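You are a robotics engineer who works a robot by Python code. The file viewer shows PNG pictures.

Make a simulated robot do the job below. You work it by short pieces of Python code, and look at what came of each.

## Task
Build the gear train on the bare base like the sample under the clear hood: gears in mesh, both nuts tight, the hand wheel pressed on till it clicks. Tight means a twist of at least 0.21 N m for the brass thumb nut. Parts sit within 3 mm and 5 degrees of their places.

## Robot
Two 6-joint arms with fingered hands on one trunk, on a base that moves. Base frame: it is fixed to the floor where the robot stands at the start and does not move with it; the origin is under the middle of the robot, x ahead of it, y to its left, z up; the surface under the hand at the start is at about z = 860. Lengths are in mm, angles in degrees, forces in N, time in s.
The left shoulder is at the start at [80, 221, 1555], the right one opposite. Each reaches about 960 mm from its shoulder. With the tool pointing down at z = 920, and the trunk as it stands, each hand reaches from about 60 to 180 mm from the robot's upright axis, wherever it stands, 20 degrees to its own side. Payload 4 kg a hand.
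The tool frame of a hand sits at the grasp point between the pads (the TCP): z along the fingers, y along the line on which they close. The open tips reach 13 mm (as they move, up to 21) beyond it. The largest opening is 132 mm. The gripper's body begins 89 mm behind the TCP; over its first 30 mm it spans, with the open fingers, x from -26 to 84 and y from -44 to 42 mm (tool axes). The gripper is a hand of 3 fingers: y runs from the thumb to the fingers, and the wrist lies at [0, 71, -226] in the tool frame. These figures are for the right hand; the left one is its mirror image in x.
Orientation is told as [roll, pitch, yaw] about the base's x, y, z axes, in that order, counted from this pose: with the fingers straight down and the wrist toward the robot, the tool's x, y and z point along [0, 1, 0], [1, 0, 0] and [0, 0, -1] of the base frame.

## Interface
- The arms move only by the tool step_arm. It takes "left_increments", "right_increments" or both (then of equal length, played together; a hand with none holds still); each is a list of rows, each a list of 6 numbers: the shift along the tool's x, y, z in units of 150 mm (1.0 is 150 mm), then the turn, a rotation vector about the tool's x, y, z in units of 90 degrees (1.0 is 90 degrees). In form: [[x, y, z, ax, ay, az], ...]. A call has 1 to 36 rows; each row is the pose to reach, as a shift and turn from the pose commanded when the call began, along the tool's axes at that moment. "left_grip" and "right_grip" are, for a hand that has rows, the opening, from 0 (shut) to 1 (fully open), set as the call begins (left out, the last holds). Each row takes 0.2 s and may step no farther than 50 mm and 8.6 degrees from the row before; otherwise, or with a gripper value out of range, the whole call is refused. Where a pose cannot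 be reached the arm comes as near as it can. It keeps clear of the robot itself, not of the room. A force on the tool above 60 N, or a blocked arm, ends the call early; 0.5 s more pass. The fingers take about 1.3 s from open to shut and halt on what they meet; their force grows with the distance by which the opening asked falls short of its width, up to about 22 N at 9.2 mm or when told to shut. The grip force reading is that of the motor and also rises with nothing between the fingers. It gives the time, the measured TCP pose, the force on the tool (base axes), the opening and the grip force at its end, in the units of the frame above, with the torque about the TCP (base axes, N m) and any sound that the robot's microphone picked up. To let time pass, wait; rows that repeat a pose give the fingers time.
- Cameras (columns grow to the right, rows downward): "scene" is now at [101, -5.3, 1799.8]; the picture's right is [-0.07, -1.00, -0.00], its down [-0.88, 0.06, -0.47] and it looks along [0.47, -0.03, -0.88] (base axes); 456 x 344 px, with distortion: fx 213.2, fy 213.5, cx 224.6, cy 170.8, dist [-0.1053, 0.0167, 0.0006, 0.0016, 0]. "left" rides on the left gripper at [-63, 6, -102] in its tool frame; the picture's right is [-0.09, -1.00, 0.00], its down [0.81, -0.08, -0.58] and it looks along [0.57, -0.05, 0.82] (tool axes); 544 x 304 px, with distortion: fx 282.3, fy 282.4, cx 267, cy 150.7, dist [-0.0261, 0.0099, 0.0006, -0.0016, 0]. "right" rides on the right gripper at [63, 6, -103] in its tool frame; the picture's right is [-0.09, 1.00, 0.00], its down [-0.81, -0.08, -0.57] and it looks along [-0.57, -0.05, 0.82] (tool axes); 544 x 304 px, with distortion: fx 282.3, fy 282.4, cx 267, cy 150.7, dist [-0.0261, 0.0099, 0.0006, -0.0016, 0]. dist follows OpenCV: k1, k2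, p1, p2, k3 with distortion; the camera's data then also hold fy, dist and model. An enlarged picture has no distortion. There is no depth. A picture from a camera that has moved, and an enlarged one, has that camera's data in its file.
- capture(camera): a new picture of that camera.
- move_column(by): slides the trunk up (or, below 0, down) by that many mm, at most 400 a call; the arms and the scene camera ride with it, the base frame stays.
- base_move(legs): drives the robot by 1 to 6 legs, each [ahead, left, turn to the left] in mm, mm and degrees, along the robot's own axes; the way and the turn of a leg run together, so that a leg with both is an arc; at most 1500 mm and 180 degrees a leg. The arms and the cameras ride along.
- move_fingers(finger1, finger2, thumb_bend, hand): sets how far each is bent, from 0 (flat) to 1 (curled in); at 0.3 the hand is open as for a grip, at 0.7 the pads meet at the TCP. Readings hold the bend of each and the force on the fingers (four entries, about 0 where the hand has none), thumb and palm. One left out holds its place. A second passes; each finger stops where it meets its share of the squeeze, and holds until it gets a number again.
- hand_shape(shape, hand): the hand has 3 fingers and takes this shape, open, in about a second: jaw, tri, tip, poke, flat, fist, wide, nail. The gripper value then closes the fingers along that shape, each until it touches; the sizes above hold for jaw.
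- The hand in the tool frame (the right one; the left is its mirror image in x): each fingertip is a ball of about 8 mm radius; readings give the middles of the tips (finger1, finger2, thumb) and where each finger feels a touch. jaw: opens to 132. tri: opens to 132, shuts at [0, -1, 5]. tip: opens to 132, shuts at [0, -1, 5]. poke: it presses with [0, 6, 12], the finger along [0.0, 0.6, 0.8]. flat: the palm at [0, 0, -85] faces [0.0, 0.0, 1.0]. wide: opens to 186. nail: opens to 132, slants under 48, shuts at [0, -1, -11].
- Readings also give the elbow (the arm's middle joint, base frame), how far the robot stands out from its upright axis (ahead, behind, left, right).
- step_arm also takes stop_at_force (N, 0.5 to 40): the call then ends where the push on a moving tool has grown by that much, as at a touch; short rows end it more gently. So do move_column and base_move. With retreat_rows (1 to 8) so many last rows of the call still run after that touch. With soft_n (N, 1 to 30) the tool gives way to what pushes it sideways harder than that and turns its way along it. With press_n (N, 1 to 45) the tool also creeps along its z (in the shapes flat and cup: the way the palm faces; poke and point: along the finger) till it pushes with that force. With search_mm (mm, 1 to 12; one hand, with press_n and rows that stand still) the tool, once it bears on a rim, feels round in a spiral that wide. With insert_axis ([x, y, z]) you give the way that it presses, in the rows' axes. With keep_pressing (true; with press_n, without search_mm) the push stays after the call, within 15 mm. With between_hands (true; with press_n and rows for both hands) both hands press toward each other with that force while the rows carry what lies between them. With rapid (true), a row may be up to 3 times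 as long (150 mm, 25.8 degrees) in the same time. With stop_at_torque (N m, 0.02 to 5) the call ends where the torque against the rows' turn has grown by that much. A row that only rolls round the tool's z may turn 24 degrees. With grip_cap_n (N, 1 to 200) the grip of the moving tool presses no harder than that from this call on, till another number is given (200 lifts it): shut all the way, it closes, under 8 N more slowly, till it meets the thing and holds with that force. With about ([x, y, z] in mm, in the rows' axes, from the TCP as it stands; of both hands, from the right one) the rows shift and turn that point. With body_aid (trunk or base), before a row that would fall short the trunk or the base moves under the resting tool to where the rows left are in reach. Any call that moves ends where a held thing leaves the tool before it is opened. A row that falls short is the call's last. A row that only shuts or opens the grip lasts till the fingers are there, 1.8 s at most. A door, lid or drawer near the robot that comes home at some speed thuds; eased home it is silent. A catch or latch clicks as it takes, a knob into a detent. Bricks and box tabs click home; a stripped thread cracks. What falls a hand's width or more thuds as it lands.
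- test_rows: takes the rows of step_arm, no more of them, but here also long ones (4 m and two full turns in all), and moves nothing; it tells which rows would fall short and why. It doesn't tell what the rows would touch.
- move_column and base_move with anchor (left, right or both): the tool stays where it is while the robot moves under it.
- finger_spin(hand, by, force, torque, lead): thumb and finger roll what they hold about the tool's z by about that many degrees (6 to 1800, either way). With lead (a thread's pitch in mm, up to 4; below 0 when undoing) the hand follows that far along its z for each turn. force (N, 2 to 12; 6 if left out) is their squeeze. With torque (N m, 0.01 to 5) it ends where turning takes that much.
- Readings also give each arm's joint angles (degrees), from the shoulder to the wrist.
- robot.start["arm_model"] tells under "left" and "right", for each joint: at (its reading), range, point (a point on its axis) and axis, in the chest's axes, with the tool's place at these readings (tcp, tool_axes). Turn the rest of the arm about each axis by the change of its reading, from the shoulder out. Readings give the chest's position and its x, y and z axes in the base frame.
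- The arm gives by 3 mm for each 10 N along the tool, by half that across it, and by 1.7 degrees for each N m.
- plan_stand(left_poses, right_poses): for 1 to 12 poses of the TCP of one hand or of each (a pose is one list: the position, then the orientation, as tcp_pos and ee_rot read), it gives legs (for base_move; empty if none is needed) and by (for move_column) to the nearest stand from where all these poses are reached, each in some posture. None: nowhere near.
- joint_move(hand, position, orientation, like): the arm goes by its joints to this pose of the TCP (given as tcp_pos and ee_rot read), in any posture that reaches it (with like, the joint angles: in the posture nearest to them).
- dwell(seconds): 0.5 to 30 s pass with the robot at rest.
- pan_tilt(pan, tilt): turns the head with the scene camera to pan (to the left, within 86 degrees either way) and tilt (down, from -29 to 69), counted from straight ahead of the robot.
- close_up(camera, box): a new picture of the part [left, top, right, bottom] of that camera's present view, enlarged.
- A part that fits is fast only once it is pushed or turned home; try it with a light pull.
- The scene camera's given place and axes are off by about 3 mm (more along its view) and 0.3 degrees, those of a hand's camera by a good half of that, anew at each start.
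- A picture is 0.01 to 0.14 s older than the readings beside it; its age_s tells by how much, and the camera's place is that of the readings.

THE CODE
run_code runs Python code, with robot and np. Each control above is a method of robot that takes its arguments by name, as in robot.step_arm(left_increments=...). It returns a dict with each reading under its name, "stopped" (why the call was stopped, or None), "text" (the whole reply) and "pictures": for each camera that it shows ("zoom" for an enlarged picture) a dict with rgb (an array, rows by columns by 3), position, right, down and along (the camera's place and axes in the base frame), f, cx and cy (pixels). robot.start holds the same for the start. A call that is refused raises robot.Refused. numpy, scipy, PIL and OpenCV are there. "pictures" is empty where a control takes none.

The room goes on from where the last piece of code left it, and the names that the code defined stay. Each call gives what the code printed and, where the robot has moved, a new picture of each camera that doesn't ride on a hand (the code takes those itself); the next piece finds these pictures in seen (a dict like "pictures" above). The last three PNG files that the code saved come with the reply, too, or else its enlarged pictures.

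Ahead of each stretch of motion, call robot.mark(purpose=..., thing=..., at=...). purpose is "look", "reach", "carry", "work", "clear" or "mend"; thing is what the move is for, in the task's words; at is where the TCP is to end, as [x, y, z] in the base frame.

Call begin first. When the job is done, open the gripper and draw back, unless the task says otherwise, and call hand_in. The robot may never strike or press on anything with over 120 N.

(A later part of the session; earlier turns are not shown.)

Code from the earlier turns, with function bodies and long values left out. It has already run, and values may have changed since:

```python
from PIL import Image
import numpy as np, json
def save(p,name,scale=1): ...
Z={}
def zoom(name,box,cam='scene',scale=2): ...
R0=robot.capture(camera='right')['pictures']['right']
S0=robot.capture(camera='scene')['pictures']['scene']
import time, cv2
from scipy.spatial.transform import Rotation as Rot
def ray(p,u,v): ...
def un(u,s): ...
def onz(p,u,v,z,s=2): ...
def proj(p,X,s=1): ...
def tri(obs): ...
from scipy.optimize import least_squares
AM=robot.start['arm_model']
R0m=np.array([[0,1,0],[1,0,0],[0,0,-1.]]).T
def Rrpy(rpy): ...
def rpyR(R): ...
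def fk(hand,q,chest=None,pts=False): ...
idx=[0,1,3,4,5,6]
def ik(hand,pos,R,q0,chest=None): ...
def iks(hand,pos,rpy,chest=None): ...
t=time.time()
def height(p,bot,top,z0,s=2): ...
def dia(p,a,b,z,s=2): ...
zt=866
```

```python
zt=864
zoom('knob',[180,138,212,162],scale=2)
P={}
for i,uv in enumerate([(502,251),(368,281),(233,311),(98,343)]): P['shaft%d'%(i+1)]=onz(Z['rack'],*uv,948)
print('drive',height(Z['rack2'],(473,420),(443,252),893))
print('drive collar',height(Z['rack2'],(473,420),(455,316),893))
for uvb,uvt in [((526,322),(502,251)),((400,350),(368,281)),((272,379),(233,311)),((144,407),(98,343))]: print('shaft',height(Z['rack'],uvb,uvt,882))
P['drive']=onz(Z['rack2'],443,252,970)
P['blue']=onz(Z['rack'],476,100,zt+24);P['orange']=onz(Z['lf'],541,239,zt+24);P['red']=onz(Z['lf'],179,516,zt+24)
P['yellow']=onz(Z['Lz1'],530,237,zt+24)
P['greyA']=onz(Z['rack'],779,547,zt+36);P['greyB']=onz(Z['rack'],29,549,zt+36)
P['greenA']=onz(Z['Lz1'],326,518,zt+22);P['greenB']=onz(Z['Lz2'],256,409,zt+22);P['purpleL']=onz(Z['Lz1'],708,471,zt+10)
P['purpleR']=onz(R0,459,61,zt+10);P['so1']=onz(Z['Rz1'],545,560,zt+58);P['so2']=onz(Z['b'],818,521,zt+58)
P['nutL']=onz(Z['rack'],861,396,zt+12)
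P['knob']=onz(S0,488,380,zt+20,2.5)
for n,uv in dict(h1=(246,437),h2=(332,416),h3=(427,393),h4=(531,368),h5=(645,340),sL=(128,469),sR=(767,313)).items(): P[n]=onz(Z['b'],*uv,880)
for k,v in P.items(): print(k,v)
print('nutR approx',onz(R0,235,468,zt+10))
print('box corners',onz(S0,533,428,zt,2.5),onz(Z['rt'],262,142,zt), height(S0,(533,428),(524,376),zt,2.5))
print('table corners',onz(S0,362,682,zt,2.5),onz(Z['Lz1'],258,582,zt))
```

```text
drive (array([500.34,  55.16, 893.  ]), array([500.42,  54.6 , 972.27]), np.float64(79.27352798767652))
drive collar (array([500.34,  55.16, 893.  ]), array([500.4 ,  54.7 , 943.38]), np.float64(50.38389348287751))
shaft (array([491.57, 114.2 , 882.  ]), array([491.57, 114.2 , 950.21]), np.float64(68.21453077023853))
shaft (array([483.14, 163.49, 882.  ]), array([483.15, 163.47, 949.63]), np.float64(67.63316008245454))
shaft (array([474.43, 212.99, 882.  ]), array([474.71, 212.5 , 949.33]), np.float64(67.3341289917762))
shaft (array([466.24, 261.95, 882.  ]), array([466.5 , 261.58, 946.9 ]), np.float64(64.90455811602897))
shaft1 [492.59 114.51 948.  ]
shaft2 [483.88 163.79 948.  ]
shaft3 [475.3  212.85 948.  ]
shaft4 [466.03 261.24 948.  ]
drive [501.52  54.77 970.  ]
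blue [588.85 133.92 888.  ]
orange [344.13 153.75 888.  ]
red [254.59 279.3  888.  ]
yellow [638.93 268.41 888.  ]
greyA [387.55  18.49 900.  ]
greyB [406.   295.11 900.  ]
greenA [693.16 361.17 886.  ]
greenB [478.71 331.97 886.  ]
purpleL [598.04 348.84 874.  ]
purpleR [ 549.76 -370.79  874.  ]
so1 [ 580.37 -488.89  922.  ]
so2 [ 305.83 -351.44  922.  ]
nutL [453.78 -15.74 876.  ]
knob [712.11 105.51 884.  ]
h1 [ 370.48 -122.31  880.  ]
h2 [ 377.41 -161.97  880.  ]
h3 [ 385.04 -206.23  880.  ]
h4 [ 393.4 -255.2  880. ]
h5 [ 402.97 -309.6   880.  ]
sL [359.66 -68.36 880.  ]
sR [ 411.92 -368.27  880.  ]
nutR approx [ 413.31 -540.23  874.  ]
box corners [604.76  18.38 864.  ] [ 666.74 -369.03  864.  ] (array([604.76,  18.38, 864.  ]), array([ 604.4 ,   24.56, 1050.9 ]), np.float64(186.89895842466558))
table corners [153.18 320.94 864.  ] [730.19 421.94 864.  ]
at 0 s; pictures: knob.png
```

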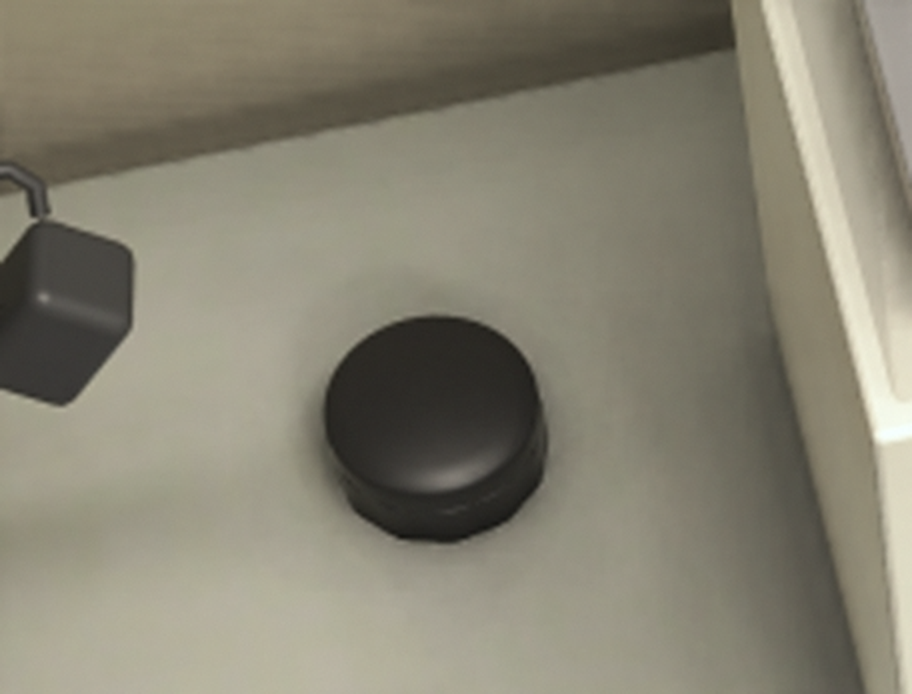

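```python
c0=np.array(robot.start['chest position'])
def margin(hand,q):
    rg=np.array(AM[hand]['range'])[idx]; x=q[idx]; return float(np.min(np.minimum(x-rg[:,0],rg[:,1]-x)))
for dz in (0,-80,-150):
    print('dz',dz)
    for n,z in [('drive',930),('shaft4',920),('greenA',878),('purpleL',875),('greenB',878),('greyB',885),('red',885),('orange',885),('yellow',885),('knob',880),('sL',950),('h1',930),('h5',905),('h5',1000)]:
        s=''
        for yaw in(-170,-150,-130):
            q,e=ik('left',np.r_[P[n][:2],z],Rrpy([0,0,yaw]),[0,20,0,70,-25,-60,-130],c0+[0,0,dz])
            s+=' | %s e%.0f'%(np.round(q[idx]).astype(int).tolist(),e)
        print(n,s)
```

```text
dz 0
drive  | [-27, 2, 90, -26, -61, -137] e0 | [-29, 5, 86, -36, -72, -115] e0 | [-30, 9, 82, -40, -84, -98] e0
shaft4  | [4, -10, 100, -5, -51, -172] e4 | [1, -8, 99, -22, -56, -144] e0 | [-2, -6, 97, -33, -67, -121] e0
greenA  | [12, 50, 2, -9, -12, -172] e16 | [11, 45, 12, -33, -23, -134] e0 | [9, 46, 12, -48, -35, -104] e9
purpleL  | [11, 15, 63, -8, -38, -172] e34 | [12, 16, 63, -18, -42, -152] e0 | [9, 18, 60, -33, -50, -124] e0
greenB  | [10, -5, 88, -9, -43, -172] e38 | [13, -4, 88, -15, -46, -156] e0 | [9, -2, 86, -31, -55, -128] e0
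greyB  | [8, -17, 100, -8, -43, -172] e25 | [8, -16, 100, -19, -47, -150] e0 | [4, -14, 98, -33, -58, -123] e0
red  | [8, -39, 113, -8, -34, -172] e25 | [12, -38, 113, -19, -38, -150] e0 | [2, -37, 112, -37, -53, -115] e0
orange  | [-22, -25, 106, -27, -49, -136] e0 | [-27, -22, 104, -37, -63, -112] e0 | [-29, -19, 102, -40, -78, -94] e0
yellow  | [4, 20, 59, -6, -39, -171] e0 | [1, 21, 56, -26, -44, -138] e0 | [-1, 25, 51, -38, -54, -113] e0
knob  | [-13, 46, 12, -37, -24, -128] e10 | [-15, 47, 12, -48, -36, -101] e19 | [-16, 47, 12, -49, -49, -84] e33
sL  | [-55, -2, 98, -36, -79, -113] e0 | [-56, 1, 94, -40, -92, -96] e0 | [-56, 5, 89, -40, -104, -81] e0
h1  | [-58, 6, 85, -38, -77, -108] e0 | [-59, 10, 81, -40, -89, -91] e0 | [-58, 14, 75, -38, -101, -75] e0
h5  | [-65, 49, 12, -47, -58, -80] e11 | [-65, 49, 12, -43, -69, -66] e28 | [-64, 50, 12, -36, -79, -53] e43
h5  | [-65, 38, 49, -39, -78, -100] e0 | [-65, 45, 36, -40, -86, -80] e0 | [-65, 57, 12, -36, -88, -58] e4
dz -80
drive  | [-27, 2, 103, -24, -73, -143] e0 | [-29, 5, 99, -34, -83, -123] e0 | [-30, 9, 95, -39, -94, -106] e0
shaft4  | [4, -9, 113, -6, -64, -172] e8 | [1, -8, 112, -20, -69, -150] e0 | [-2, -6, 110, -31, -79, -129] e0
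greenA  | [10, 31, 54, -8, -44, -172] e35 | [11, 31, 54, -17, -47, -154] e0 | [9, 34, 49, -31, -55, -127] e0
purpleL  | [10, 12, 80, -8, -52, -172] e41 | [12, 13, 80, -14, -56, -157] e0 | [9, 15, 77, -28, -63, -133] e0
greenB  | [9, -7, 103, -8, -56, -172] e44 | [13, -5, 103, -13, -59, -160] e0 | [9, -4, 101, -27, -67, -135] e0
greyB  | [7, -19, 115, -7, -56, -172] e29 | [8, -17, 114, -16, -60, -155] e0 | [4, -15, 113, -29, -70, -131] e0
red  | [7, -43, 128, -8, -45, -172] e27 | [12, -42, 128, -16, -49, -155] e0 | [2, -40, 127, -33, -62, -123] e0
orange  | [-22, -27, 121, -23, -61, -143] e0 | [-27, -24, 119, -34, -74, -120] e0 | [-29, -20, 117, -39, -88, -102] e0
yellow  | [4, 17, 76, -5, -54, -172] e2 | [1, 18, 74, -21, -58, -146] e0 | [-1, 21, 70, -33, -67, -123] e0
knob  | [-13, 34, 48, -20, -47, -148] e0 | [-15, 38, 42, -34, -54, -121] e0 | [-16, 45, 28, -42, -62, -97] e0
sL  | [-55, -1, 110, -36, -90, -121] e0 | [-56, 3, 106, -41, -102, -105] e0 | [-56, 6, 102, -42, -114, -90] e0
h1  | [-58, 6, 98, -37, -88, -116] e0 | [-59, 10, 94, -41, -100, -100] e0 | [-58, 13, 89, -41, -111, -84] e0
h5  | [-65, 38, 45, -40, -76, -98] e0 | [-65, 47, 30, -40, -83, -77] e0 | [-65, 56, 12, -36, -87, -57] e10
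h5  | [-65, 37, 64, -38, -89, -108] e0 | [-65, 42, 55, -40, -99, -90] e0 | [-65, 48, 44, -38, -107, -72] e0
dz -150
drive  | [-27, 5, 112, -23, -83, -147] e0 | [-29, 8, 108, -34, -92, -129] e0 | [-30, 11, 104, -41, -103, -114] e0
shaft4  | [3, -7, 123, -6, -76, -172] e13 | [1, -6, 122, -18, -80, -154] e0 | [-2, -3, 119, -31, -89, -135] e0
greenA  | [10, 29, 68, -7, -57, -172] e41 | [11, 30, 68, -14, -60, -158] e0 | [9, 32, 64, -28, -66, -134] e0
purpleL  | [10, 13, 91, -7, -64, -172] e47 | [12, 14, 91, -13, -67, -160] e0 | [9, 16, 88, -26, -73, -138] e0
greenB  | [9, -6, 114, -8, -67, -172] e50 | [13, -4, 113, -12, -71, -163] e0 | [9, -2, 111, -25, -78, -141] e0
greyB  | [6, -18, 126, -7, -68, -172] e34 | [8, -16, 125, -14, -72, -159] e0 | [4, -14, 123, -28, -80, -137] e0
red  | [6, -45, 140, -8, -56, -172] e30 | [12, -43, 140, -14, -59, -159] e0 | [2, -40, 139, -30, -72, -129] e0
orange  | [-22, -26, 132, -21, -72, -148] e0 | [-27, -23, 130, -33, -84, -127] e0 | [-29, -19, 127, -39, -97, -110] e0
yellow  | [4, 18, 87, -5, -65, -172] e7 | [1, 19, 85, -19, -69, -150] e0 | [-1, 21, 82, -31, -77, -129] e0
knob  | [-13, 32, 63, -17, -59, -153] e0 | [-15, 35, 59, -30, -66, -130] e0 | [-16, 40, 51, -37, -75, -109] e0
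sL  | [-55, 2, 118, -36, -99, -128] e0 | [-56, 6, 114, -43, -110, -113] e0 | [-54, 7, 110, -45, -115, -98] e31
h1  | [-58, 9, 107, -37, -97, -123] e0 | [-59, 12, 103, -42, -108, -107] e0 | [-58, 14, 98, -43, -115, -92] e21
h5  | [-65, 37, 60, -38, -86, -106] e0 | [-65, 42, 50, -40, -95, -88] e0 | [-65, 49, 38, -37, -103, -69] e0
h5  | [-65, 39, 72, -39, -97, -115] e0 | [-65, 43, 64, -42, -107, -98] e0 | [-65, 49, 54, -40, -115, -79] e4
at 0 s; pictures: none, as the robot has not moved
```

```python
z=zoom('hood',[190,85,310,175],scale=2)
g=cv2.cvtColor(z['rgb'],cv2.COLOR_RGB2GRAY); g=cv2.createCLAHE(6.0,(6,6)).apply(g)
Image.fromarray(g).resize((912,694),Image.LANCZOS).save('hood2.png')
for zz in(1100,1120,1140,1160):
    a=onz(Z['s1'],217,371,zz);b=onz(Z['s2'],758,190,zz);print(zz,a,b,np.linalg.norm(a-b))
```

```text
1100 [ 706.86  -13.48 1100.  ] [ 762.75 -331.22 1100.  ] 322.6155970805888
1120 [ 689.55  -13.25 1120.  ] [ 743.83 -321.9  1120.  ] 313.39537424318996
1140 [ 672.23  -13.01 1140.  ] [ 724.92 -312.59 1140.  ] 304.175151405791
1160 [ 654.92  -12.78 1160.  ] [ 706.01 -303.27 1160.  ] 294.95492856839206
at 0 s; pictures: hood.png, hood2.png
```

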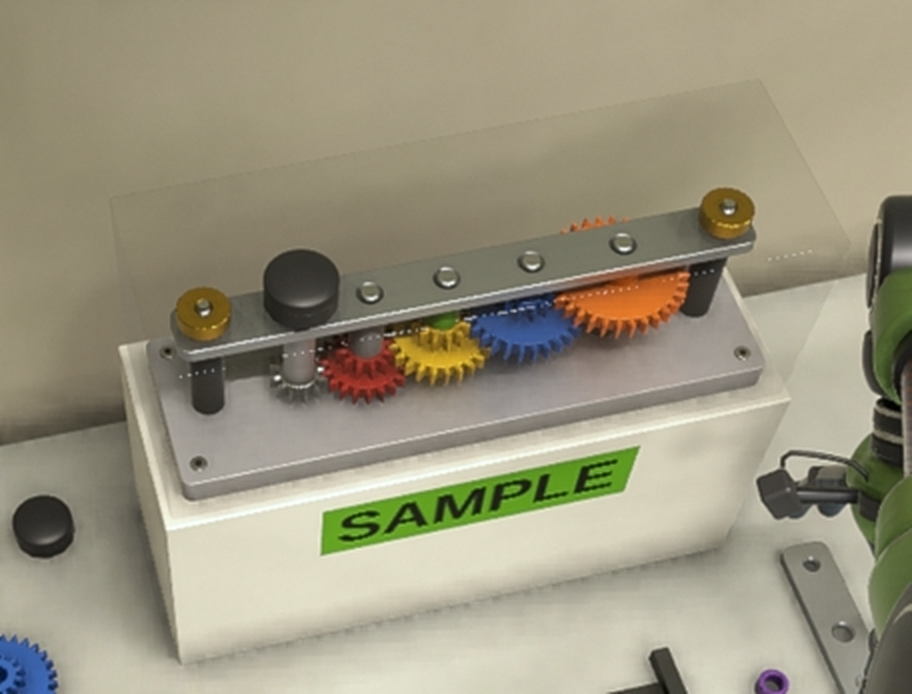

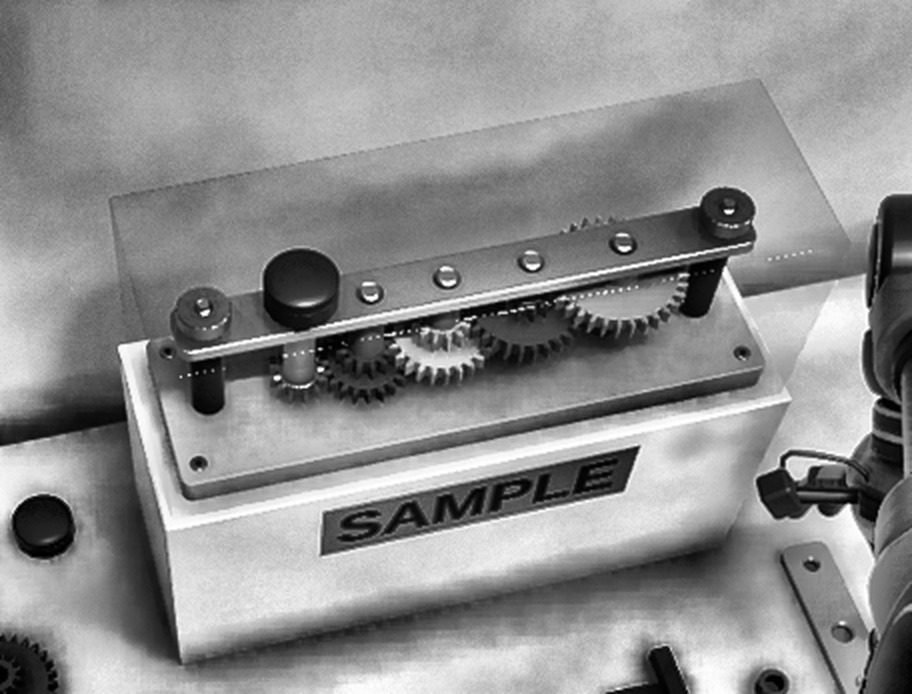

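```python
ST=dict(robot.start); LOG=[]
def upd(r):
    global ST
    ST={k:v for k,v in r.items() if k!='pictures'}; LOG.append(ST); return r
def pose(h): return np.array(ST[h+'_tcp_pos'],float),Rrpy(ST[h+'_ee_rot'])
def p6(h,near=None):
    a=np.r_[ST[h+'_tcp_pos'],ST[h+'_ee_rot']].astype(float)
    if near is not None: a[5]+=360*np.round((near-a[5])/360)
    return a
def dense(W,rad):
    W=[np.array(w,float) for w in W]; sc=np.r_[1,1,1,2,2,2]; pts=[W[0]]
    def line(a,b):
        n=max(2,int(np.linalg.norm((b-a)*sc)/0.5)); return list(np.linspace(a,b,n)[1:])
    for i in range(1,len(W)-1):
        a,b,c=W[i-1],W[i],W[i+1]; la=np.linalg.norm((b-a)*sc); lb=np.linalg.norm((c-b)*sc)
        r=rad[i-1] if hasattr(rad,'__len__') else rad
        ra,rb=(r if hasattr(r,'__len__') else (r,r))
        ra=min(ra,np.linalg.norm((b-pts[-1])*sc)); rb=min(rb,lb*(0.5 if i<len(W)-2 else 1))
        s=b+(a-b)*ra/max(la,1e-6); e=b+(c-b)*rb/max(lb,1e-6)
        pts+=line(pts[-1],s)
        for t in np.linspace(0,1,max(3,int((ra+rb)*2)))[1:]: pts.append((1-t)**2*s+2*t*(1-t)*b+t*t*e)
    pts+=line(pts[-1],W[-1]); return np.array(pts)
def timed(D,v=42,w=8.0,acc=14,n=None,vfun=None):
    d=np.diff(D,axis=0); ds=np.maximum(np.maximum(np.linalg.norm(d[:,:3],axis=1),np.linalg.norm(d[:,3:],axis=1)*v/w),1e-6)
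    vm=np.full(len(D),float(v))
    if vfun is not None: vm=np.minimum(vm,[vfun(x) for x in D])
    vm[0]=vm[-1]=0
    for i in range(1,len(D)): vm[i]=min(vm[i],np.sqrt(vm[i-1]**2+2*acc*ds[i-1]))
    for i in range(len(D)-2,-1,-1): vm[i]=min(vm[i],np.sqrt(vm[i+1]**2+2*acc*ds[i]))
    T=np.r_[0,np.cumsum(2*ds/np.maximum(vm[1:]+vm[:-1],1e-6))]
    if n is None: n=max(1,int(np.ceil(T[-1])))
    tt=np.linspace(0,T[-1],n+1)[1:]
    return np.stack([np.interp(tt,T,D[:,k]) for k in range(6)],1)
def torows(h,X,ref=None):
    p0,R0_=pose(h) if ref is None else ref; rows=[]
    for x in X:
        rows.append(np.r_[R0_.T@(x[:3]-p0)/150,Rot.from_matrix(R0_.T@Rrpy(x[3:])).as_rotvec(degrees=True)/90].tolist())
    return rows
def plan(h,W,rad=40,near=None,**k):
    W=[np.array(w,float) for w in W]
    return timed(dense([p6(h,W[0][5] if near is None else near)]+W,rad),**k)
def ikpath(h,X,show=True):
    q=np.array(ST[h+'_joint angles'],float); out=[]
    for x in X:
        q,e=ik(h,x[:3],Rrpy(x[3:]),q,ST['chest position']); w=fk(h,q,ST['chest position'],True)[2]
        out.append((q,e))
        if show: print(np.round(x).astype(int),np.round(q[idx]).astype(int),'e%.0f'%e,'wrist',np.round(w[5]).astype(int),'elbow',np.round(w[3]).astype(int))
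    return out
WL=[[598,218,1000,0,-14,-14],[540,130,1080,0,-6,-95],[501.5,55,1080,0,0,-170]]
WR=[[545,-450,1000,0,-14,8],[480,-560,1080,0,-4,80],[410,-620,1080,0,0,155]]
XL=plan('left',WL,rad=70,near=0); XR=plan('right',WR,rad=70,near=0); n=max(len(XL),len(XR))
XL=plan('left',WL,rad=70,near=0,n=n); XR=plan('right',WR,rad=70,near=0,n=n)
ikpath('left',XL); ikpath('right',XR)
print(robot.test_rows(left_increments=torows('left',XL),right_increments=torows('right',XR))['text'])
```

```text
[602 221 944   0  -1  -1] [   0   40   36   -1 -115   -1] e1 wrist [ 670  219 1170] elbow [ 348  220 1291]
[601 220 955   0  -3  -4] [   0   38   40   -2 -115   -4] e12 wrist [ 667  216 1176] elbow [ 340  218 1283]
[598 217 973   0  -7  -9] [  -1   34   48   -5 -115   -9] e26 wrist [ 657  211 1185] elbow [ 322  216 1267]
[595 212 991   0 -10 -17] [  -2   29   59   -8 -115  -18] e37 wrist [ 636  205 1197] elbow [ 295  215 1246]
[ 590  205 1005    0  -11  -24] [  -2   25   67  -12 -115  -26] e43 wrist [ 617  200 1210] elbow [ 274  213 1233]
[ 585  198 1017    0  -12  -32] [  -3   23   73  -15 -115  -35] e45 wrist [ 604  193 1220] elbow [ 261  211 1225]
[ 579  189 1026    0  -11  -40] [  -4   22   76  -18 -115  -43] e46 wrist [ 596  183 1230] elbow [ 253  208 1221]
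[ 574  181 1034    0  -11  -48] [  -6   21   79  -22 -115  -51] e45 wrist [ 589  171 1239] elbow [ 247  204 1218]
[ 568  172 1041    0  -10  -56] [  -7   20   82  -25 -115  -59] e42 wrist [ 581  157 1249] elbow [ 241  200 1216]
[ 562  164 1049    0   -9  -64] [  -9   19   85  -28 -115  -66] e38 wrist [ 573  143 1260] elbow [ 236  196 1214]
[ 557  155 1057    0   -8  -72] [ -11   18   88  -31 -115  -74] e31 wrist [ 565  129 1272] elbow [ 231  192 1212]
[ 551  147 1063    0   -8  -80] [ -13   18   91  -33 -115  -81] e22 wrist [ 556  114 1283] elbow [ 227  188 1211]
[ 546  139 1069    0   -7  -87] [ -15   17   93  -36 -115  -88] e12 wrist [ 547   99 1294] elbow [ 224  183 1210]
[ 541  130 1073    0   -6  -95] [ -17   17   95  -37 -115  -94] e0 wrist [ 537   84 1305] elbow [ 220  179 1209]
[ 537  122 1076    0   -5 -103] [ -18   16   97  -38 -112 -100] e0 wrist [ 525   74 1308] elbow [ 213  177 1206]
[ 532  114 1078    0   -5 -111] [ -20   15   99  -38 -109 -106] e0 wrist [ 514   66 1309] elbow [ 205  176 1203]
[ 528  106 1080    0   -4 -119] [ -21   14  101  -37 -106 -111] e0 wrist [ 502   58 1310] elbow [ 197  176 1200]
[ 524   98 1080    0   -3 -127] [ -22   12  103  -36 -102 -117] e0 wrist [ 490   53 1309] elbow [ 189  176 1198]
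[ 520   90 1080    0   -3 -135] [ -23   11  105  -35  -98 -122] e0 wrist [ 478   48 1309] elbow [ 180  177 1195]
[ 516   82 1080    0   -2 -143] [ -24   10  106  -33  -95 -127] e0 wrist [ 466   45 1308] elbow [ 171  179 1193]
[ 512   75 1080    0   -2 -150] [ -25    8  108  -31  -91 -133] e0 wrist [ 455   43 1307] elbow [ 163  181 1190]
[ 507   67 1080    0   -1 -158] [ -26    7  109  -28  -88 -138] e0 wrist [ 445   42 1307] elbow [ 155  184 1188]
[ 504   60 1080    0    0 -165] [ -27    6  111  -25  -85 -143] e0 wrist [ 438   42 1306] elbow [ 149  186 1187]
[ 502   56 1080    0    0 -169] [ -27    5  111  -23  -84 -146] e0 wrist [ 433   42 1306] elbow [ 145  188 1186]
[ 502   55 1080    0    0 -170] [ -27    5  112  -23  -83 -147] e0 wrist [ 432   43 1306] elbow [ 144  188 1186]
[ 567 -402  946    0   -1    1] [  18   37   40  -13 -115  -20] e1 wrist [ 636 -402 1172] elbow [ 325 -301 1281]
[ 562 -413  958    0   -4    2] [  20   35   47  -14 -115  -24] e10 wrist [ 624 -414 1180] elbow [ 310 -303 1269]
[ 554 -431  977    0   -8    6] [  22   30   58  -16 -115  -32] e17 wrist [ 598 -431 1198] elbow [ 282 -303 1249]
[ 544 -450  996    0  -10   13] [  25   26   68  -20 -115  -43] e17 wrist [ 572 -448 1219] elbow [ 260 -304 1235]
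[ 535 -466 1011    0  -11   20] [  27   24   73  -23 -115  -54] e12 wrist [ 557 -460 1238] elbow [ 250 -306 1230]
[ 527 -480 1021    0  -11   28] [  28   24   76  -26 -115  -64] e4 wrist [ 550 -469 1254] elbow [ 246 -309 1229]
[ 521 -491 1030    0  -10   35] [  29   24   78  -29 -114  -73] e0 wrist [ 545 -474 1265] elbow [ 244 -311 1229]
[ 514 -502 1038    0   -9   42] [  29   24   80  -31 -111  -81] e0 wrist [ 539 -480 1272] elbow [ 242 -312 1228]
[ 508 -513 1046    0   -8   50] [  30   23   82  -33 -108  -90] e0 wrist [ 532 -485 1280] elbow [ 238 -313 1227]
[ 501 -525 1054    0   -7   57] [  31   23   84  -34 -105  -98] e0 wrist [ 524 -490 1287] elbow [ 234 -314 1225]
[ 494 -535 1061    0   -6   64] [  32   22   86  -34 -102 -105] e0 wrist [ 514 -494 1294] elbow [ 229 -315 1223]
[ 488 -545 1067    0   -5   71] [  33   21   88  -34  -98 -113] e0 wrist [ 503 -498 1299] elbow [ 223 -315 1220]
[ 481 -554 1072    0   -5   79] [  34   20   91  -32  -94 -120] e0 wrist [ 491 -503 1303] elbow [ 216 -314 1217]
[ 474 -562 1075    0   -4   86] [  36   19   93  -30  -91 -128] e0 wrist [ 478 -507 1306] elbow [ 209 -314 1214]
[ 467 -569 1078    0   -3   93] [  37   18   95  -27  -87 -135] e0 wrist [ 464 -512 1307] elbow [ 201 -313 1211]
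[ 461 -576 1079    0   -3  101] [  39   17   96  -23  -84 -143] e0 wrist [ 450 -518 1308] elbow [ 193 -312 1208]
[ 454 -582 1080    0   -3  108] [  41   16   98  -19  -81 -151] e0 wrist [ 435 -525 1309] elbow [ 185 -311 1205]
[ 447 -588 1080    0   -2  115] [  42   15   99  -14  -79 -160] e0 wrist [ 420 -532 1308] elbow [ 178 -311 1203]
[ 440 -594 1080    0   -2  123] [  44   14  100   -8  -77 -168] e0 wrist [ 405 -541 1308] elbow [ 172 -311 1202]
[ 433 -600 1080    0   -1  130] [  45   14  101   -6  -76 -172] e21 wrist [ 401 -539 1305] elbow [ 169 -309 1200]
[ 426 -606 1080    0   -1  138] [  43   13  101   -6  -74 -172] e59 wrist [ 405 -529 1301] elbow [ 167 -303 1198]
[ 419 -612 1080    0   -1  145] [  42   12  102   -7  -73 -172] e96 wrist [ 408 -517 1296] elbow [ 164 -297 1196]
[ 414 -616 1080    0    0  150] [  41   11  102   -8  -71 -172] e124 wrist [ 411 -507 1292] elbow [ 161 -291 1194]
[ 411 -619 1080    0    0  154] [  40   10  102   -8  -70 -172] e141 wrist [ 412 -500 1288] elbow [ 158 -287 1193]
[ 410 -620 1080    0    0  155] [  40   10  102   -9  -70 -172] e147 wrist [ 412 -498 1287] elbow [ 158 -286 1193]
left hand would fall short: row 1, 2, 3, 4, 5, 6, 7, 8, 9, 10, 11, 12, 13, 14, 15, 16, 17, 18, 19, 20, 21, 22, 23, 24, 25 (row 1: joint 5 at its end (1 is at the shoulder); short by 4.0 mm and 1.0 degrees; another posture of the arm reaches the last pose; with body_aid the robot looks for a place from which the rows are in reach)
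right hand would fall short: row 1, 2, 3, 4, 5, 6, 7, 8, 9, 10, 11, 12, 13, 20, 21, 22, 23, 24, 25 (row 1: joint 5 at its end (1 is at the shoulder); short by 5.0 mm and 1.0 degrees; another posture of the arm reaches the last pose; with body_aid the robot looks for a place from which the rows are in reach)
left fingertips at the last pose, as now bent (base frame): [[424.0, 54.0, 1077.0], [428.0, 30.0, 1077.0], [573.0, 68.0, 1078.0]]
right fingertips at the last pose, as now bent (base frame): [[335.0, -599.0, 1077.0], [345.0, -577.0, 1077.0], [475.0, -651.0, 1078.0]]
at 0 s; pictures: scene
```

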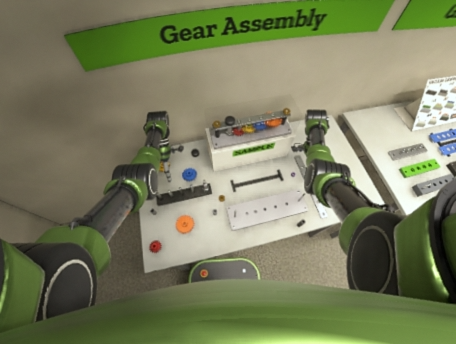

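```python
def jpath(h,goal,qseed,dmid,near):
    q0=np.array(ST[h+'_joint angles'],float); ch=ST['chest position']
    q1,e=ik(h,np.array(goal[:3],float),Rrpy(goal[3:]),qseed,ch); print('goal q',q1,e)
    qm=q0+(q1-q0)*0.3+np.array(dmid); D=[]
    for t in np.linspace(0,1,400):
        q=(1-t)**2*q0+2*t*(1-t)*qm+t*t*q1; p,R=fk(h,q,ch); D.append(np.r_[p,rpyR(R)])
    D=np.array(D); D[:,5]=np.degrees(np.unwrap(np.radians(D[:,5])))
    t=np.linspace(0,1,400)[:,None]
    D+=(p6(h,near)-D[0])*(1-t)+(np.array(goal)-D[-1])*t
    return D
DL=jpath('left',[501.5,55,1080,0,0,-170],[-27,5,0,112,-23,-83,-147],[3,8,0,-8,0,6,0],0)
DR=jpath('right',[420,-610,1080,0,0,110],[42,15,0,99,-14,-79,-160],[12,6,0,-6,0,6,0],0)
n=max(len(timed(DL)),len(timed(DR))); XL=timed(DL,n=n); XR=timed(DR,n=n)
for h,X in(('left',XL),('right',XR)):
    for x in X:
        R=Rrpy(x[3:]); f=lambda v:np.round(x[:3]+R@np.array(v)).astype(int)
        print(np.round(x).astype(int),'thumb',f([0,-75,12]),'fing',f([0,75,12]),'wrist',f([0,71,-226]))
print(robot.test_rows(left_increments=torows('left',XL),right_increments=torows('right',XR))['text'])
```

```text
goal q [ -26.81    5.17    0.    111.53  -22.81  -83.37 -147.39] 1.4008410713552889e-12
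goal q [  45.6    13.4     0.    100.83  -15.78  -77.34 -157.29] 9.37238163218185e-13
[605 219 941  -1  -1  -1] thumb [530 220 928] fing [680 217 930] wrist [ 674  219 1168]
[613 212 943  -2  -3  -4] thumb [539 217 927] fing [688 207 934] wrist [ 674  215 1172]
[625 201 946  -4  -6  -9] thumb [553 211 927] fing [700 188 942] wrist [ 675  208 1178]
[637 186 951  -6 -10 -15] thumb [568 203 927] fing [710 164 953] wrist [ 674  199 1185]
[646 170 957  -7 -14 -22] thumb [581 195 928] fing [716 140 963] wrist [ 671  189 1192]
[652 154 963  -7 -17 -29] thumb [592 186 929] fing [717 117 973] wrist [ 668  179 1198]
[655 139 968  -7 -20 -36] thumb [601 177 931] fing [715  94 983] wrist [ 663  169 1203]
[656 125 974  -6 -23 -43] thumb [608 168 934] fing [709  73 992] wrist [ 657  159 1209]
[655 111 980  -5 -25 -51] thumb [614 159 937] fing [ 700   54 1001] wrist [ 651  149 1213]
[652  99 985  -4 -27 -58] thumb [619 151 940] fing [ 689   37 1008] wrist [ 644  140 1218]
[647  87 990  -2 -28 -66] thumb [622 142 944] fing [ 676   22 1015] wrist [ 636  131 1223]
[641  77 995   0 -29 -73] thumb [624 134 948] fing [ 662    9 1021] wrist [ 628  122 1227]
[ 634   68 1000    2  -29  -81] thumb [625 127 953] fing [ 646   -3 1026] wrist [ 619  114 1232]
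[ 626   60 1004    4  -29  -88] thumb [625 120 958] fing [ 629  -12 1030] wrist [ 609  105 1236]
[ 617   52 1009    6  -28  -96] thumb [625 113 963] fing [ 611  -19 1034] wrist [ 599   98 1241]
[ 607   46 1013    7  -27 -103] thumb [623 106 969] fing [ 592  -24 1037] wrist [ 588   90 1245]
[ 597   41 1018    9  -25 -111] thumb [621  99 975] fing [ 572  -27 1039] wrist [ 575   82 1250]
[ 586   38 1023   10  -23 -118] thumb [618  93 983] fing [ 552  -28 1042] wrist [ 562   75 1256]
[ 574   36 1028   10  -21 -126] thumb [614  88 991] fing [ 532  -26 1044] wrist [ 547   69 1261]
[ 562   35 1034   10  -18 -133] thumb [ 610   83 1000] fing [ 512  -22 1045] wrist [ 532   62 1267]
[ 550   35 1040   10  -14 -140] thumb [ 605   79 1010] fing [ 493  -15 1048] wrist [ 515   57 1274]
[ 538   38 1047    9  -11 -147] thumb [ 599   75 1021] fing [ 475   -5 1050] wrist [ 497   52 1280]
[ 527   41 1056    7   -8 -154] thumb [ 593   72 1033] fing [ 459    7 1054] wrist [ 479   48 1287]
[ 516   46 1065    4   -5 -161] thumb [ 586   70 1047] fing [ 445   20 1059] wrist [ 460   45 1295]
[ 508   51 1073    2   -2 -166] thumb [ 580   69 1058] fing [ 435   32 1063] wrist [ 444   43 1301]
[ 503   54 1078    1    0 -169] thumb [ 577   68 1066] fing [ 429   39 1067] wrist [ 435   43 1305]
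[ 502   55 1080    0    0 -170] thumb [ 575   68 1068] fing [ 428   42 1068] wrist [ 432   43 1306]
[ 570 -402  942    0    0    0] thumb [ 495 -402  930] fing [ 645 -401  931] wrist [ 640 -403 1169]
[ 573 -410  944    1   -2    1] thumb [ 498 -411  930] fing [ 648 -408  934] wrist [ 637 -414 1172]
[ 577 -423  947    3   -4    3] thumb [ 503 -426  929] fing [ 653 -419  941] wrist [ 631 -431 1177]
[ 581 -440  952    4   -8    6] thumb [ 509 -447  930] fing [ 657 -432  950] wrist [ 622 -453 1185]
[ 585 -458  958    5  -12   10] thumb [ 514 -469  931] fing [ 659 -444  962] wrist [ 611 -475 1193]
[ 586 -474  964    6  -15   14] thumb [ 518 -489  933] fing [ 659 -454  973] wrist [ 599 -494 1200]
[ 585 -487  971    6  -19   19] thumb [ 521 -508  936] fing [ 655 -462  984] wrist [ 588 -509 1207]
[ 582 -499  978    5  -21   24] thumb [ 522 -524  939] fing [ 650 -468  994] wrist [ 576 -522 1213]
[ 579 -509  984    4  -23   29] thumb [ 522 -539  943] fing [ 643 -472 1002] wrist [ 565 -532 1219]
[ 574 -517  990    2  -25   34] thumb [ 521 -553  948] fing [ 634 -475 1010] wrist [ 554 -541 1225]
[ 568 -525  995    0  -25   40] thumb [ 520 -565  952] fing [ 624 -478 1017] wrist [ 544 -547 1230]
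[ 562 -532 1001   -1  -26   45] thumb [ 518 -576  957] fing [ 613 -480 1023] wrist [ 534 -553 1235]
[ 555 -538 1006   -3  -26   51] thumb [ 516 -587  963] fing [ 601 -482 1028] wrist [ 524 -557 1240]
[ 547 -544 1011   -5  -25   56] thumb [ 512 -597  968] fing [ 588 -484 1032] wrist [ 513 -561 1245]
[ 538 -550 1016   -6  -24   62] thumb [ 509 -606  974] fing [ 574 -486 1036] wrist [ 503 -563 1250]
[ 528 -556 1021   -7  -23   67] thumb [ 504 -616  981] fing [ 559 -489 1040] wrist [ 493 -565 1255]
[ 518 -561 1026   -8  -21   72] thumb [ 500 -624  988] fing [ 542 -491 1043] wrist [ 482 -566 1261]
[ 507 -567 1032   -9  -19   78] thumb [ 494 -633  996] fing [ 525 -495 1045] wrist [ 471 -566 1266]
[ 495 -573 1037   -9  -17   83] thumb [ 488 -641 1004] fing [ 507 -499 1048] wrist [ 460 -565 1272]
[ 483 -579 1043   -9  -14   88] thumb [ 482 -649 1014] fing [ 488 -504 1050] wrist [ 449 -563 1277]
[ 470 -586 1050   -8  -11   93] thumb [ 475 -657 1024] fing [ 468 -510 1052] wrist [ 438 -560 1283]
[ 457 -592 1057   -6   -8   97] thumb [ 468 -664 1034] fing [ 449 -516 1055] wrist [ 427 -557 1289]
[ 444 -598 1064   -5   -5  102] thumb [ 460 -670 1045] fing [ 430 -524 1059] wrist [ 416 -553 1295]
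[ 434 -603 1071   -3   -3  105] thumb [ 454 -675 1055] fing [ 414 -530 1062] wrist [ 407 -549 1300]
[ 426 -607 1076   -1   -1  108] thumb [ 449 -678 1062] fing [ 403 -535 1065] wrist [ 401 -546 1303]
[ 422 -609 1079    0    0  109] thumb [ 447 -680 1066] fing [ 397 -538 1067] wrist [ 397 -544 1305]
[ 420 -610 1080    0    0  110] thumb [ 446 -680 1068] fing [ 394 -540 1068] wrist [ 396 -543 1306]
every row is in reach
left fingertips at the last pose, as now bent (base frame): [[424.0, 54.0, 1077.0], [428.0, 30.0, 1077.0], [573.0, 68.0, 1078.0]]
right fingertips at the last pose, as now bent (base frame): [[381.0, -544.0, 1077.0], [403.0, -536.0, 1077.0], [443.0, -680.0, 1078.0]]
at 0 s; pictures: scene
```

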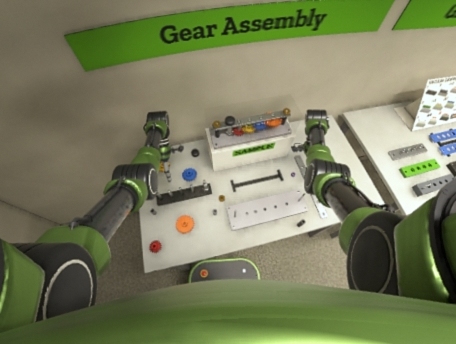

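```python
from scipy.ndimage import gaussian_filter1d
def tiltpath(h,D,lim=-110):
    q=np.array(ST[h+'_joint angles'],float); ch=ST['chest position']; rg=np.array(AM[h]['range'])[idx].copy(); out=[]
    for k,x in enumerate(D):
        rg[4,0]=min(lim,-116+ (k/len(D))*30); 
        Rg=Rrpy(x[3:])
        def f(y):
            qq=np.zeros(7);qq[idx]=y;p,R=fk(h,qq,ch);e=Rot.from_matrix(R@Rg.T).as_rotvec(degrees=True)
            return np.r_[(p-x[:3])*3,e[:2]*0.3,e[2]*5]
        s=least_squares(f,np.clip(q[idx],rg[:,0]+.01,rg[:,1]-.01),bounds=(rg[:,0],rg[:,1])); q[idx]=s.x
        p,R=fk(h,q,ch); out.append(np.r_[p,rpyR(R)])
    out=np.array(out); out[:,5]=np.degrees(np.unwrap(np.radians(out[:,5]))); return out
D=dense([p6('left',0),[645,235,975,0,0,-50],[610,200,1030,0,0,-115],[501.5,55,1080,0,0,-170]],60)[::20]
D=np.vstack([D,[501.5,55,1080,0,0,-170]])
T=tiltpath('left',D); T[0]=p6('left',0); 
Ts=T.copy(); Ts[1:-1]=gaussian_filter1d(T,0.8,axis=0,mode='nearest')[1:-1]; Ts[-1]=D[-1]
DL=dense(list(Ts),3)
n=max(len(timed(DL)),len(timed(DR))); XL=timed(DL,n=n); XR=timed(DR,n=n)
for x in XL:
    R=Rrpy(x[3:]); f=lambda v:np.round(x[:3]+R@np.array(v)).astype(int)
    print(np.round(x).astype(int),'thumb',f([0,-75,12]),'fing',f([0,75,12]),'wrist',f([0,71,-226]),'cam',f([-80,6,-102]))
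print(robot.test_rows(left_increments=torows('left',XL),right_increments=torows('right',XR))['text'])
```

```text
[603 221 941   0   0  -1] thumb [528 223 929] fing [678 219 929] wrist [ 675  219 1167] cam [ 608  141 1043]
[606 222 944   0   0  -5] thumb [532 229 932] fing [681 216 932] wrist [ 678  216 1170] cam [ 606  142 1046]
[612 224 948   0   0 -11] thumb [538 239 936] fing [685 209 936] wrist [ 682  210 1174] cam [ 602  144 1050]
[618 226 953   0   0 -19] thumb [548 251 942] fing [689 202 941] wrist [ 686  203 1179] cam [ 598  149 1055]
[625 228 959   0   0 -27] thumb [558 262 947] fing [692 194 947] wrist [ 688  196 1185] cam [ 594  154 1061]
[630 230 964   0   0 -35] thumb [568 272 952] fing [692 187 952] wrist [ 689  189 1190] cam [ 590  160 1066]
[634 230 970   0   0 -42] thumb [578 280 958] fing [689 180 958] wrist [ 686  182 1196] cam [ 584  167 1072]
[636 229 976   0   0 -50] thumb [588 287 964] fing [684 172 964] wrist [ 681  175 1202] cam [ 578  174 1078]
[636 228 982   0   0 -58] thumb [596 292 970] fing [676 165 970] wrist [ 674  168 1208] cam [ 572  180 1084]
[635 226 988   0   0 -66] thumb [604 294 976] fing [666 157 976] wrist [ 664  161 1214] cam [ 565  187 1090]
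[632 222 995   0   0 -73] thumb [611 294 983] fing [654 150 983] wrist [ 652  154 1221] cam [ 557  194 1097]
[ 628  218 1001    0    0  -81] thumb [617 292 989] fing [640 144 989] wrist [ 639  148 1227] cam [ 550  200 1103]
[ 624  214 1008    0    0  -89] thumb [623 289 996] fing [625 139 996] wrist [ 625  143 1234] cam [ 544  206 1110]
[ 619  209 1014    0    0  -97] thumb [ 628  283 1002] fing [ 611  134 1002] wrist [ 611  138 1240] cam [ 539  212 1116]
[ 613  202 1021    0    0 -104] thumb [ 632  275 1009] fing [ 595  130 1009] wrist [ 596  134 1247] cam [ 534  216 1123]
[ 606  193 1028    0    0 -112] thumb [ 634  263 1016] fing [ 578  124 1016] wrist [ 579  128 1254] cam [ 530  218 1130]
[ 597  182 1035    0    0 -120] thumb [ 634  247 1023] fing [ 559  117 1023] wrist [ 561  120 1261] cam [ 524  216 1137]
[ 585  166 1042    0    0 -128] thumb [ 630  225 1030] fing [ 539  107 1030] wrist [ 541  110 1268] cam [ 518  210 1144]
[ 570  146 1049    0    0 -135] thumb [ 623  199 1037] fing [ 516   93 1037] wrist [ 519   96 1275] cam [ 509  199 1151]
[ 554  126 1056    0    0 -143] thumb [ 614  171 1044] fing [ 494   81 1044] wrist [ 498   83 1282] cam [ 502  186 1158]
[ 539  105 1063    0    0 -151] thumb [ 605  142 1051] fing [ 473   69 1051] wrist [ 477   71 1289] cam [ 495  172 1165]
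[ 524   85 1070    0    0 -159] thumb [ 594  112 1058] fing [ 454   58 1058] wrist [ 458   59 1296] cam [ 489  157 1172]
[ 511   68 1075    0    0 -165] thumb [ 584   88 1063] fing [ 439   49 1063] wrist [ 443   50 1301] cam [ 485  144 1177]
[ 504   58 1079    0    0 -169] thumb [ 578   73 1067] fing [ 430   44 1067] wrist [ 434   44 1305] cam [ 482  136 1181]
[ 502   55 1080    0    0 -170] thumb [ 575   68 1068] fing [ 428   42 1068] wrist [ 432   43 1306] cam [ 482  133 1182]
every row is in reach
left fingertips at the last pose, as now bent (base frame): [[424.0, 54.0, 1077.0], [428.0, 30.0, 1077.0], [573.0, 68.0, 1078.0]]
right fingertips at the last pose, as now bent (base frame): [[381.0, -544.0, 1077.0], [403.0, -536.0, 1077.0], [443.0, -680.0, 1078.0]]
at 0 s; pictures: scene
```

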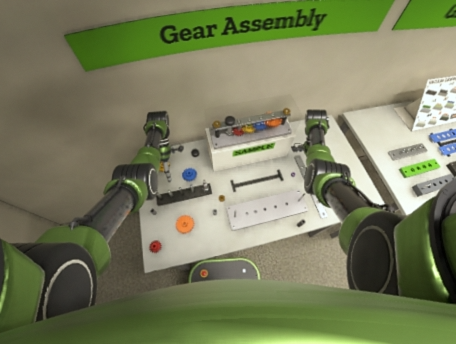

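```python
def show(r=None,hs=('left',)):
    r=r or ST
    print('t',r['time_s'],'stopped:',r['stopped'])
    for h in hs: print(h,'pos',r[h+'_tcp_pos'],'rot',r[h+'_ee_rot'],'F',r[h+'_contact_force'],'T',r[h+'_ft_torque'],'w',r[h+'_grip_width'],'gf',r[h+'_grasp_force'],'ff',r[h+'_finger forces'],'tips',r[h+'_fingertips'],'q',r[h+'_joint angles'])
    known={'stopped','text','time_s','pictures','trunk travel left (down, up)','robot x, y, heading','stands out','chest position','chest axes','head pan, tilt'}
    ex={k:v for k,v in r.items() if k not in known and not k.endswith(('tcp_pos','ee_rot','contact_force','ft_torque','grip_width','grasp_force','shape','bend','finger forces','fingertips','joint angles','elbow'))}
    if ex: print(ex)
robot.mark(purpose='reach',thing='drive shaft with pinion',at=[501,55,930])
r=upd(robot.step_arm(left_increments=torows('left',XL),right_increments=torows('right',XR),left_grip=0.3))
print(r['text'])
PIC={}
def cap(name,cam='left',scale=2,sv=True):
    p=robot.capture(camera=cam)['pictures'][cam]; PIC[name]=p
    if sv: save(p,name+'.png',scale)
    return p
cap('L1');cap('R1','right')
```

```text
time_s: 6.5
left_tcp_pos: [498.2, 54.6, 1082.2]
left_ee_rot: [-0.1, 0.1, -170.0]
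left_contact_force: [-0.2, 0.0, -0.8]
left_ft_torque: [-0.03, 0.02, -0.02]
left_grip_width: 39.3
left_grasp_force: 0.0
left_shape: jaw
left_bend: [0.58, 0.58, 0.58]
left_finger forces: [0.0, 0.0, 0.1, 0.0, 0.1, 0.0]
left_fingertips: [[-12.5, 27.3, 4.7], [12.0, 26.9, 5.5], [-0.5, -29.2, 4.4]]
left_joint angles: [-27.1, 4.6, 0.0, 112.8, -23.0, -83.9, -147.4]
left_elbow: [143.6, 190.3, 1183.6]
right_tcp_pos: [418.1, -609.6, 1081.9]
right_ee_rot: [0.0, 0.1, 109.9]
right_contact_force: [-0.1, 0.3, -0.2]
right_ft_torque: [0.0, -0.02, 0.02]
right_grip_width: 131.8
right_grasp_force: 0.1
right_shape: jaw
right_bend: [0.3, 0.3, 0.3]
right_finger forces: [0.0, 0.1, 0.0, 0.0, 0.0, 0.0]
right_fingertips: [[12.4, 74.3, 4.8], [-12.2, 73.9, 4.2], [0.0, -75.0, 4.3]]
right_joint angles: [45.9, 12.9, 0.0, 102.1, -15.7, -77.8, -157.6]
right_elbow: [164.0, -306.1, 1199.1]
left joints allow a turn about the tool's z of: [20.0, -60.0]
right joints allow a turn about the tool's z of: [70.0, -10.0]
trunk travel left (down, up): [-808.0, 32.0]
robot x, y, heading: [-4.0, -3.5, -0.1]
stands out: [568.0, 290.0, 316.0, 694.0]
chest position: [3.2, -2.4, 1554.9]
chest axes: [[1.0, 0.0, -0.0019], [0.0, 1.0, 0.0011], [0.0019, -0.0011, 1.0]]
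head pan, tilt: [-4.0, 61.6]
at 6 s; pictures: scene, L1.png, R1.png
```

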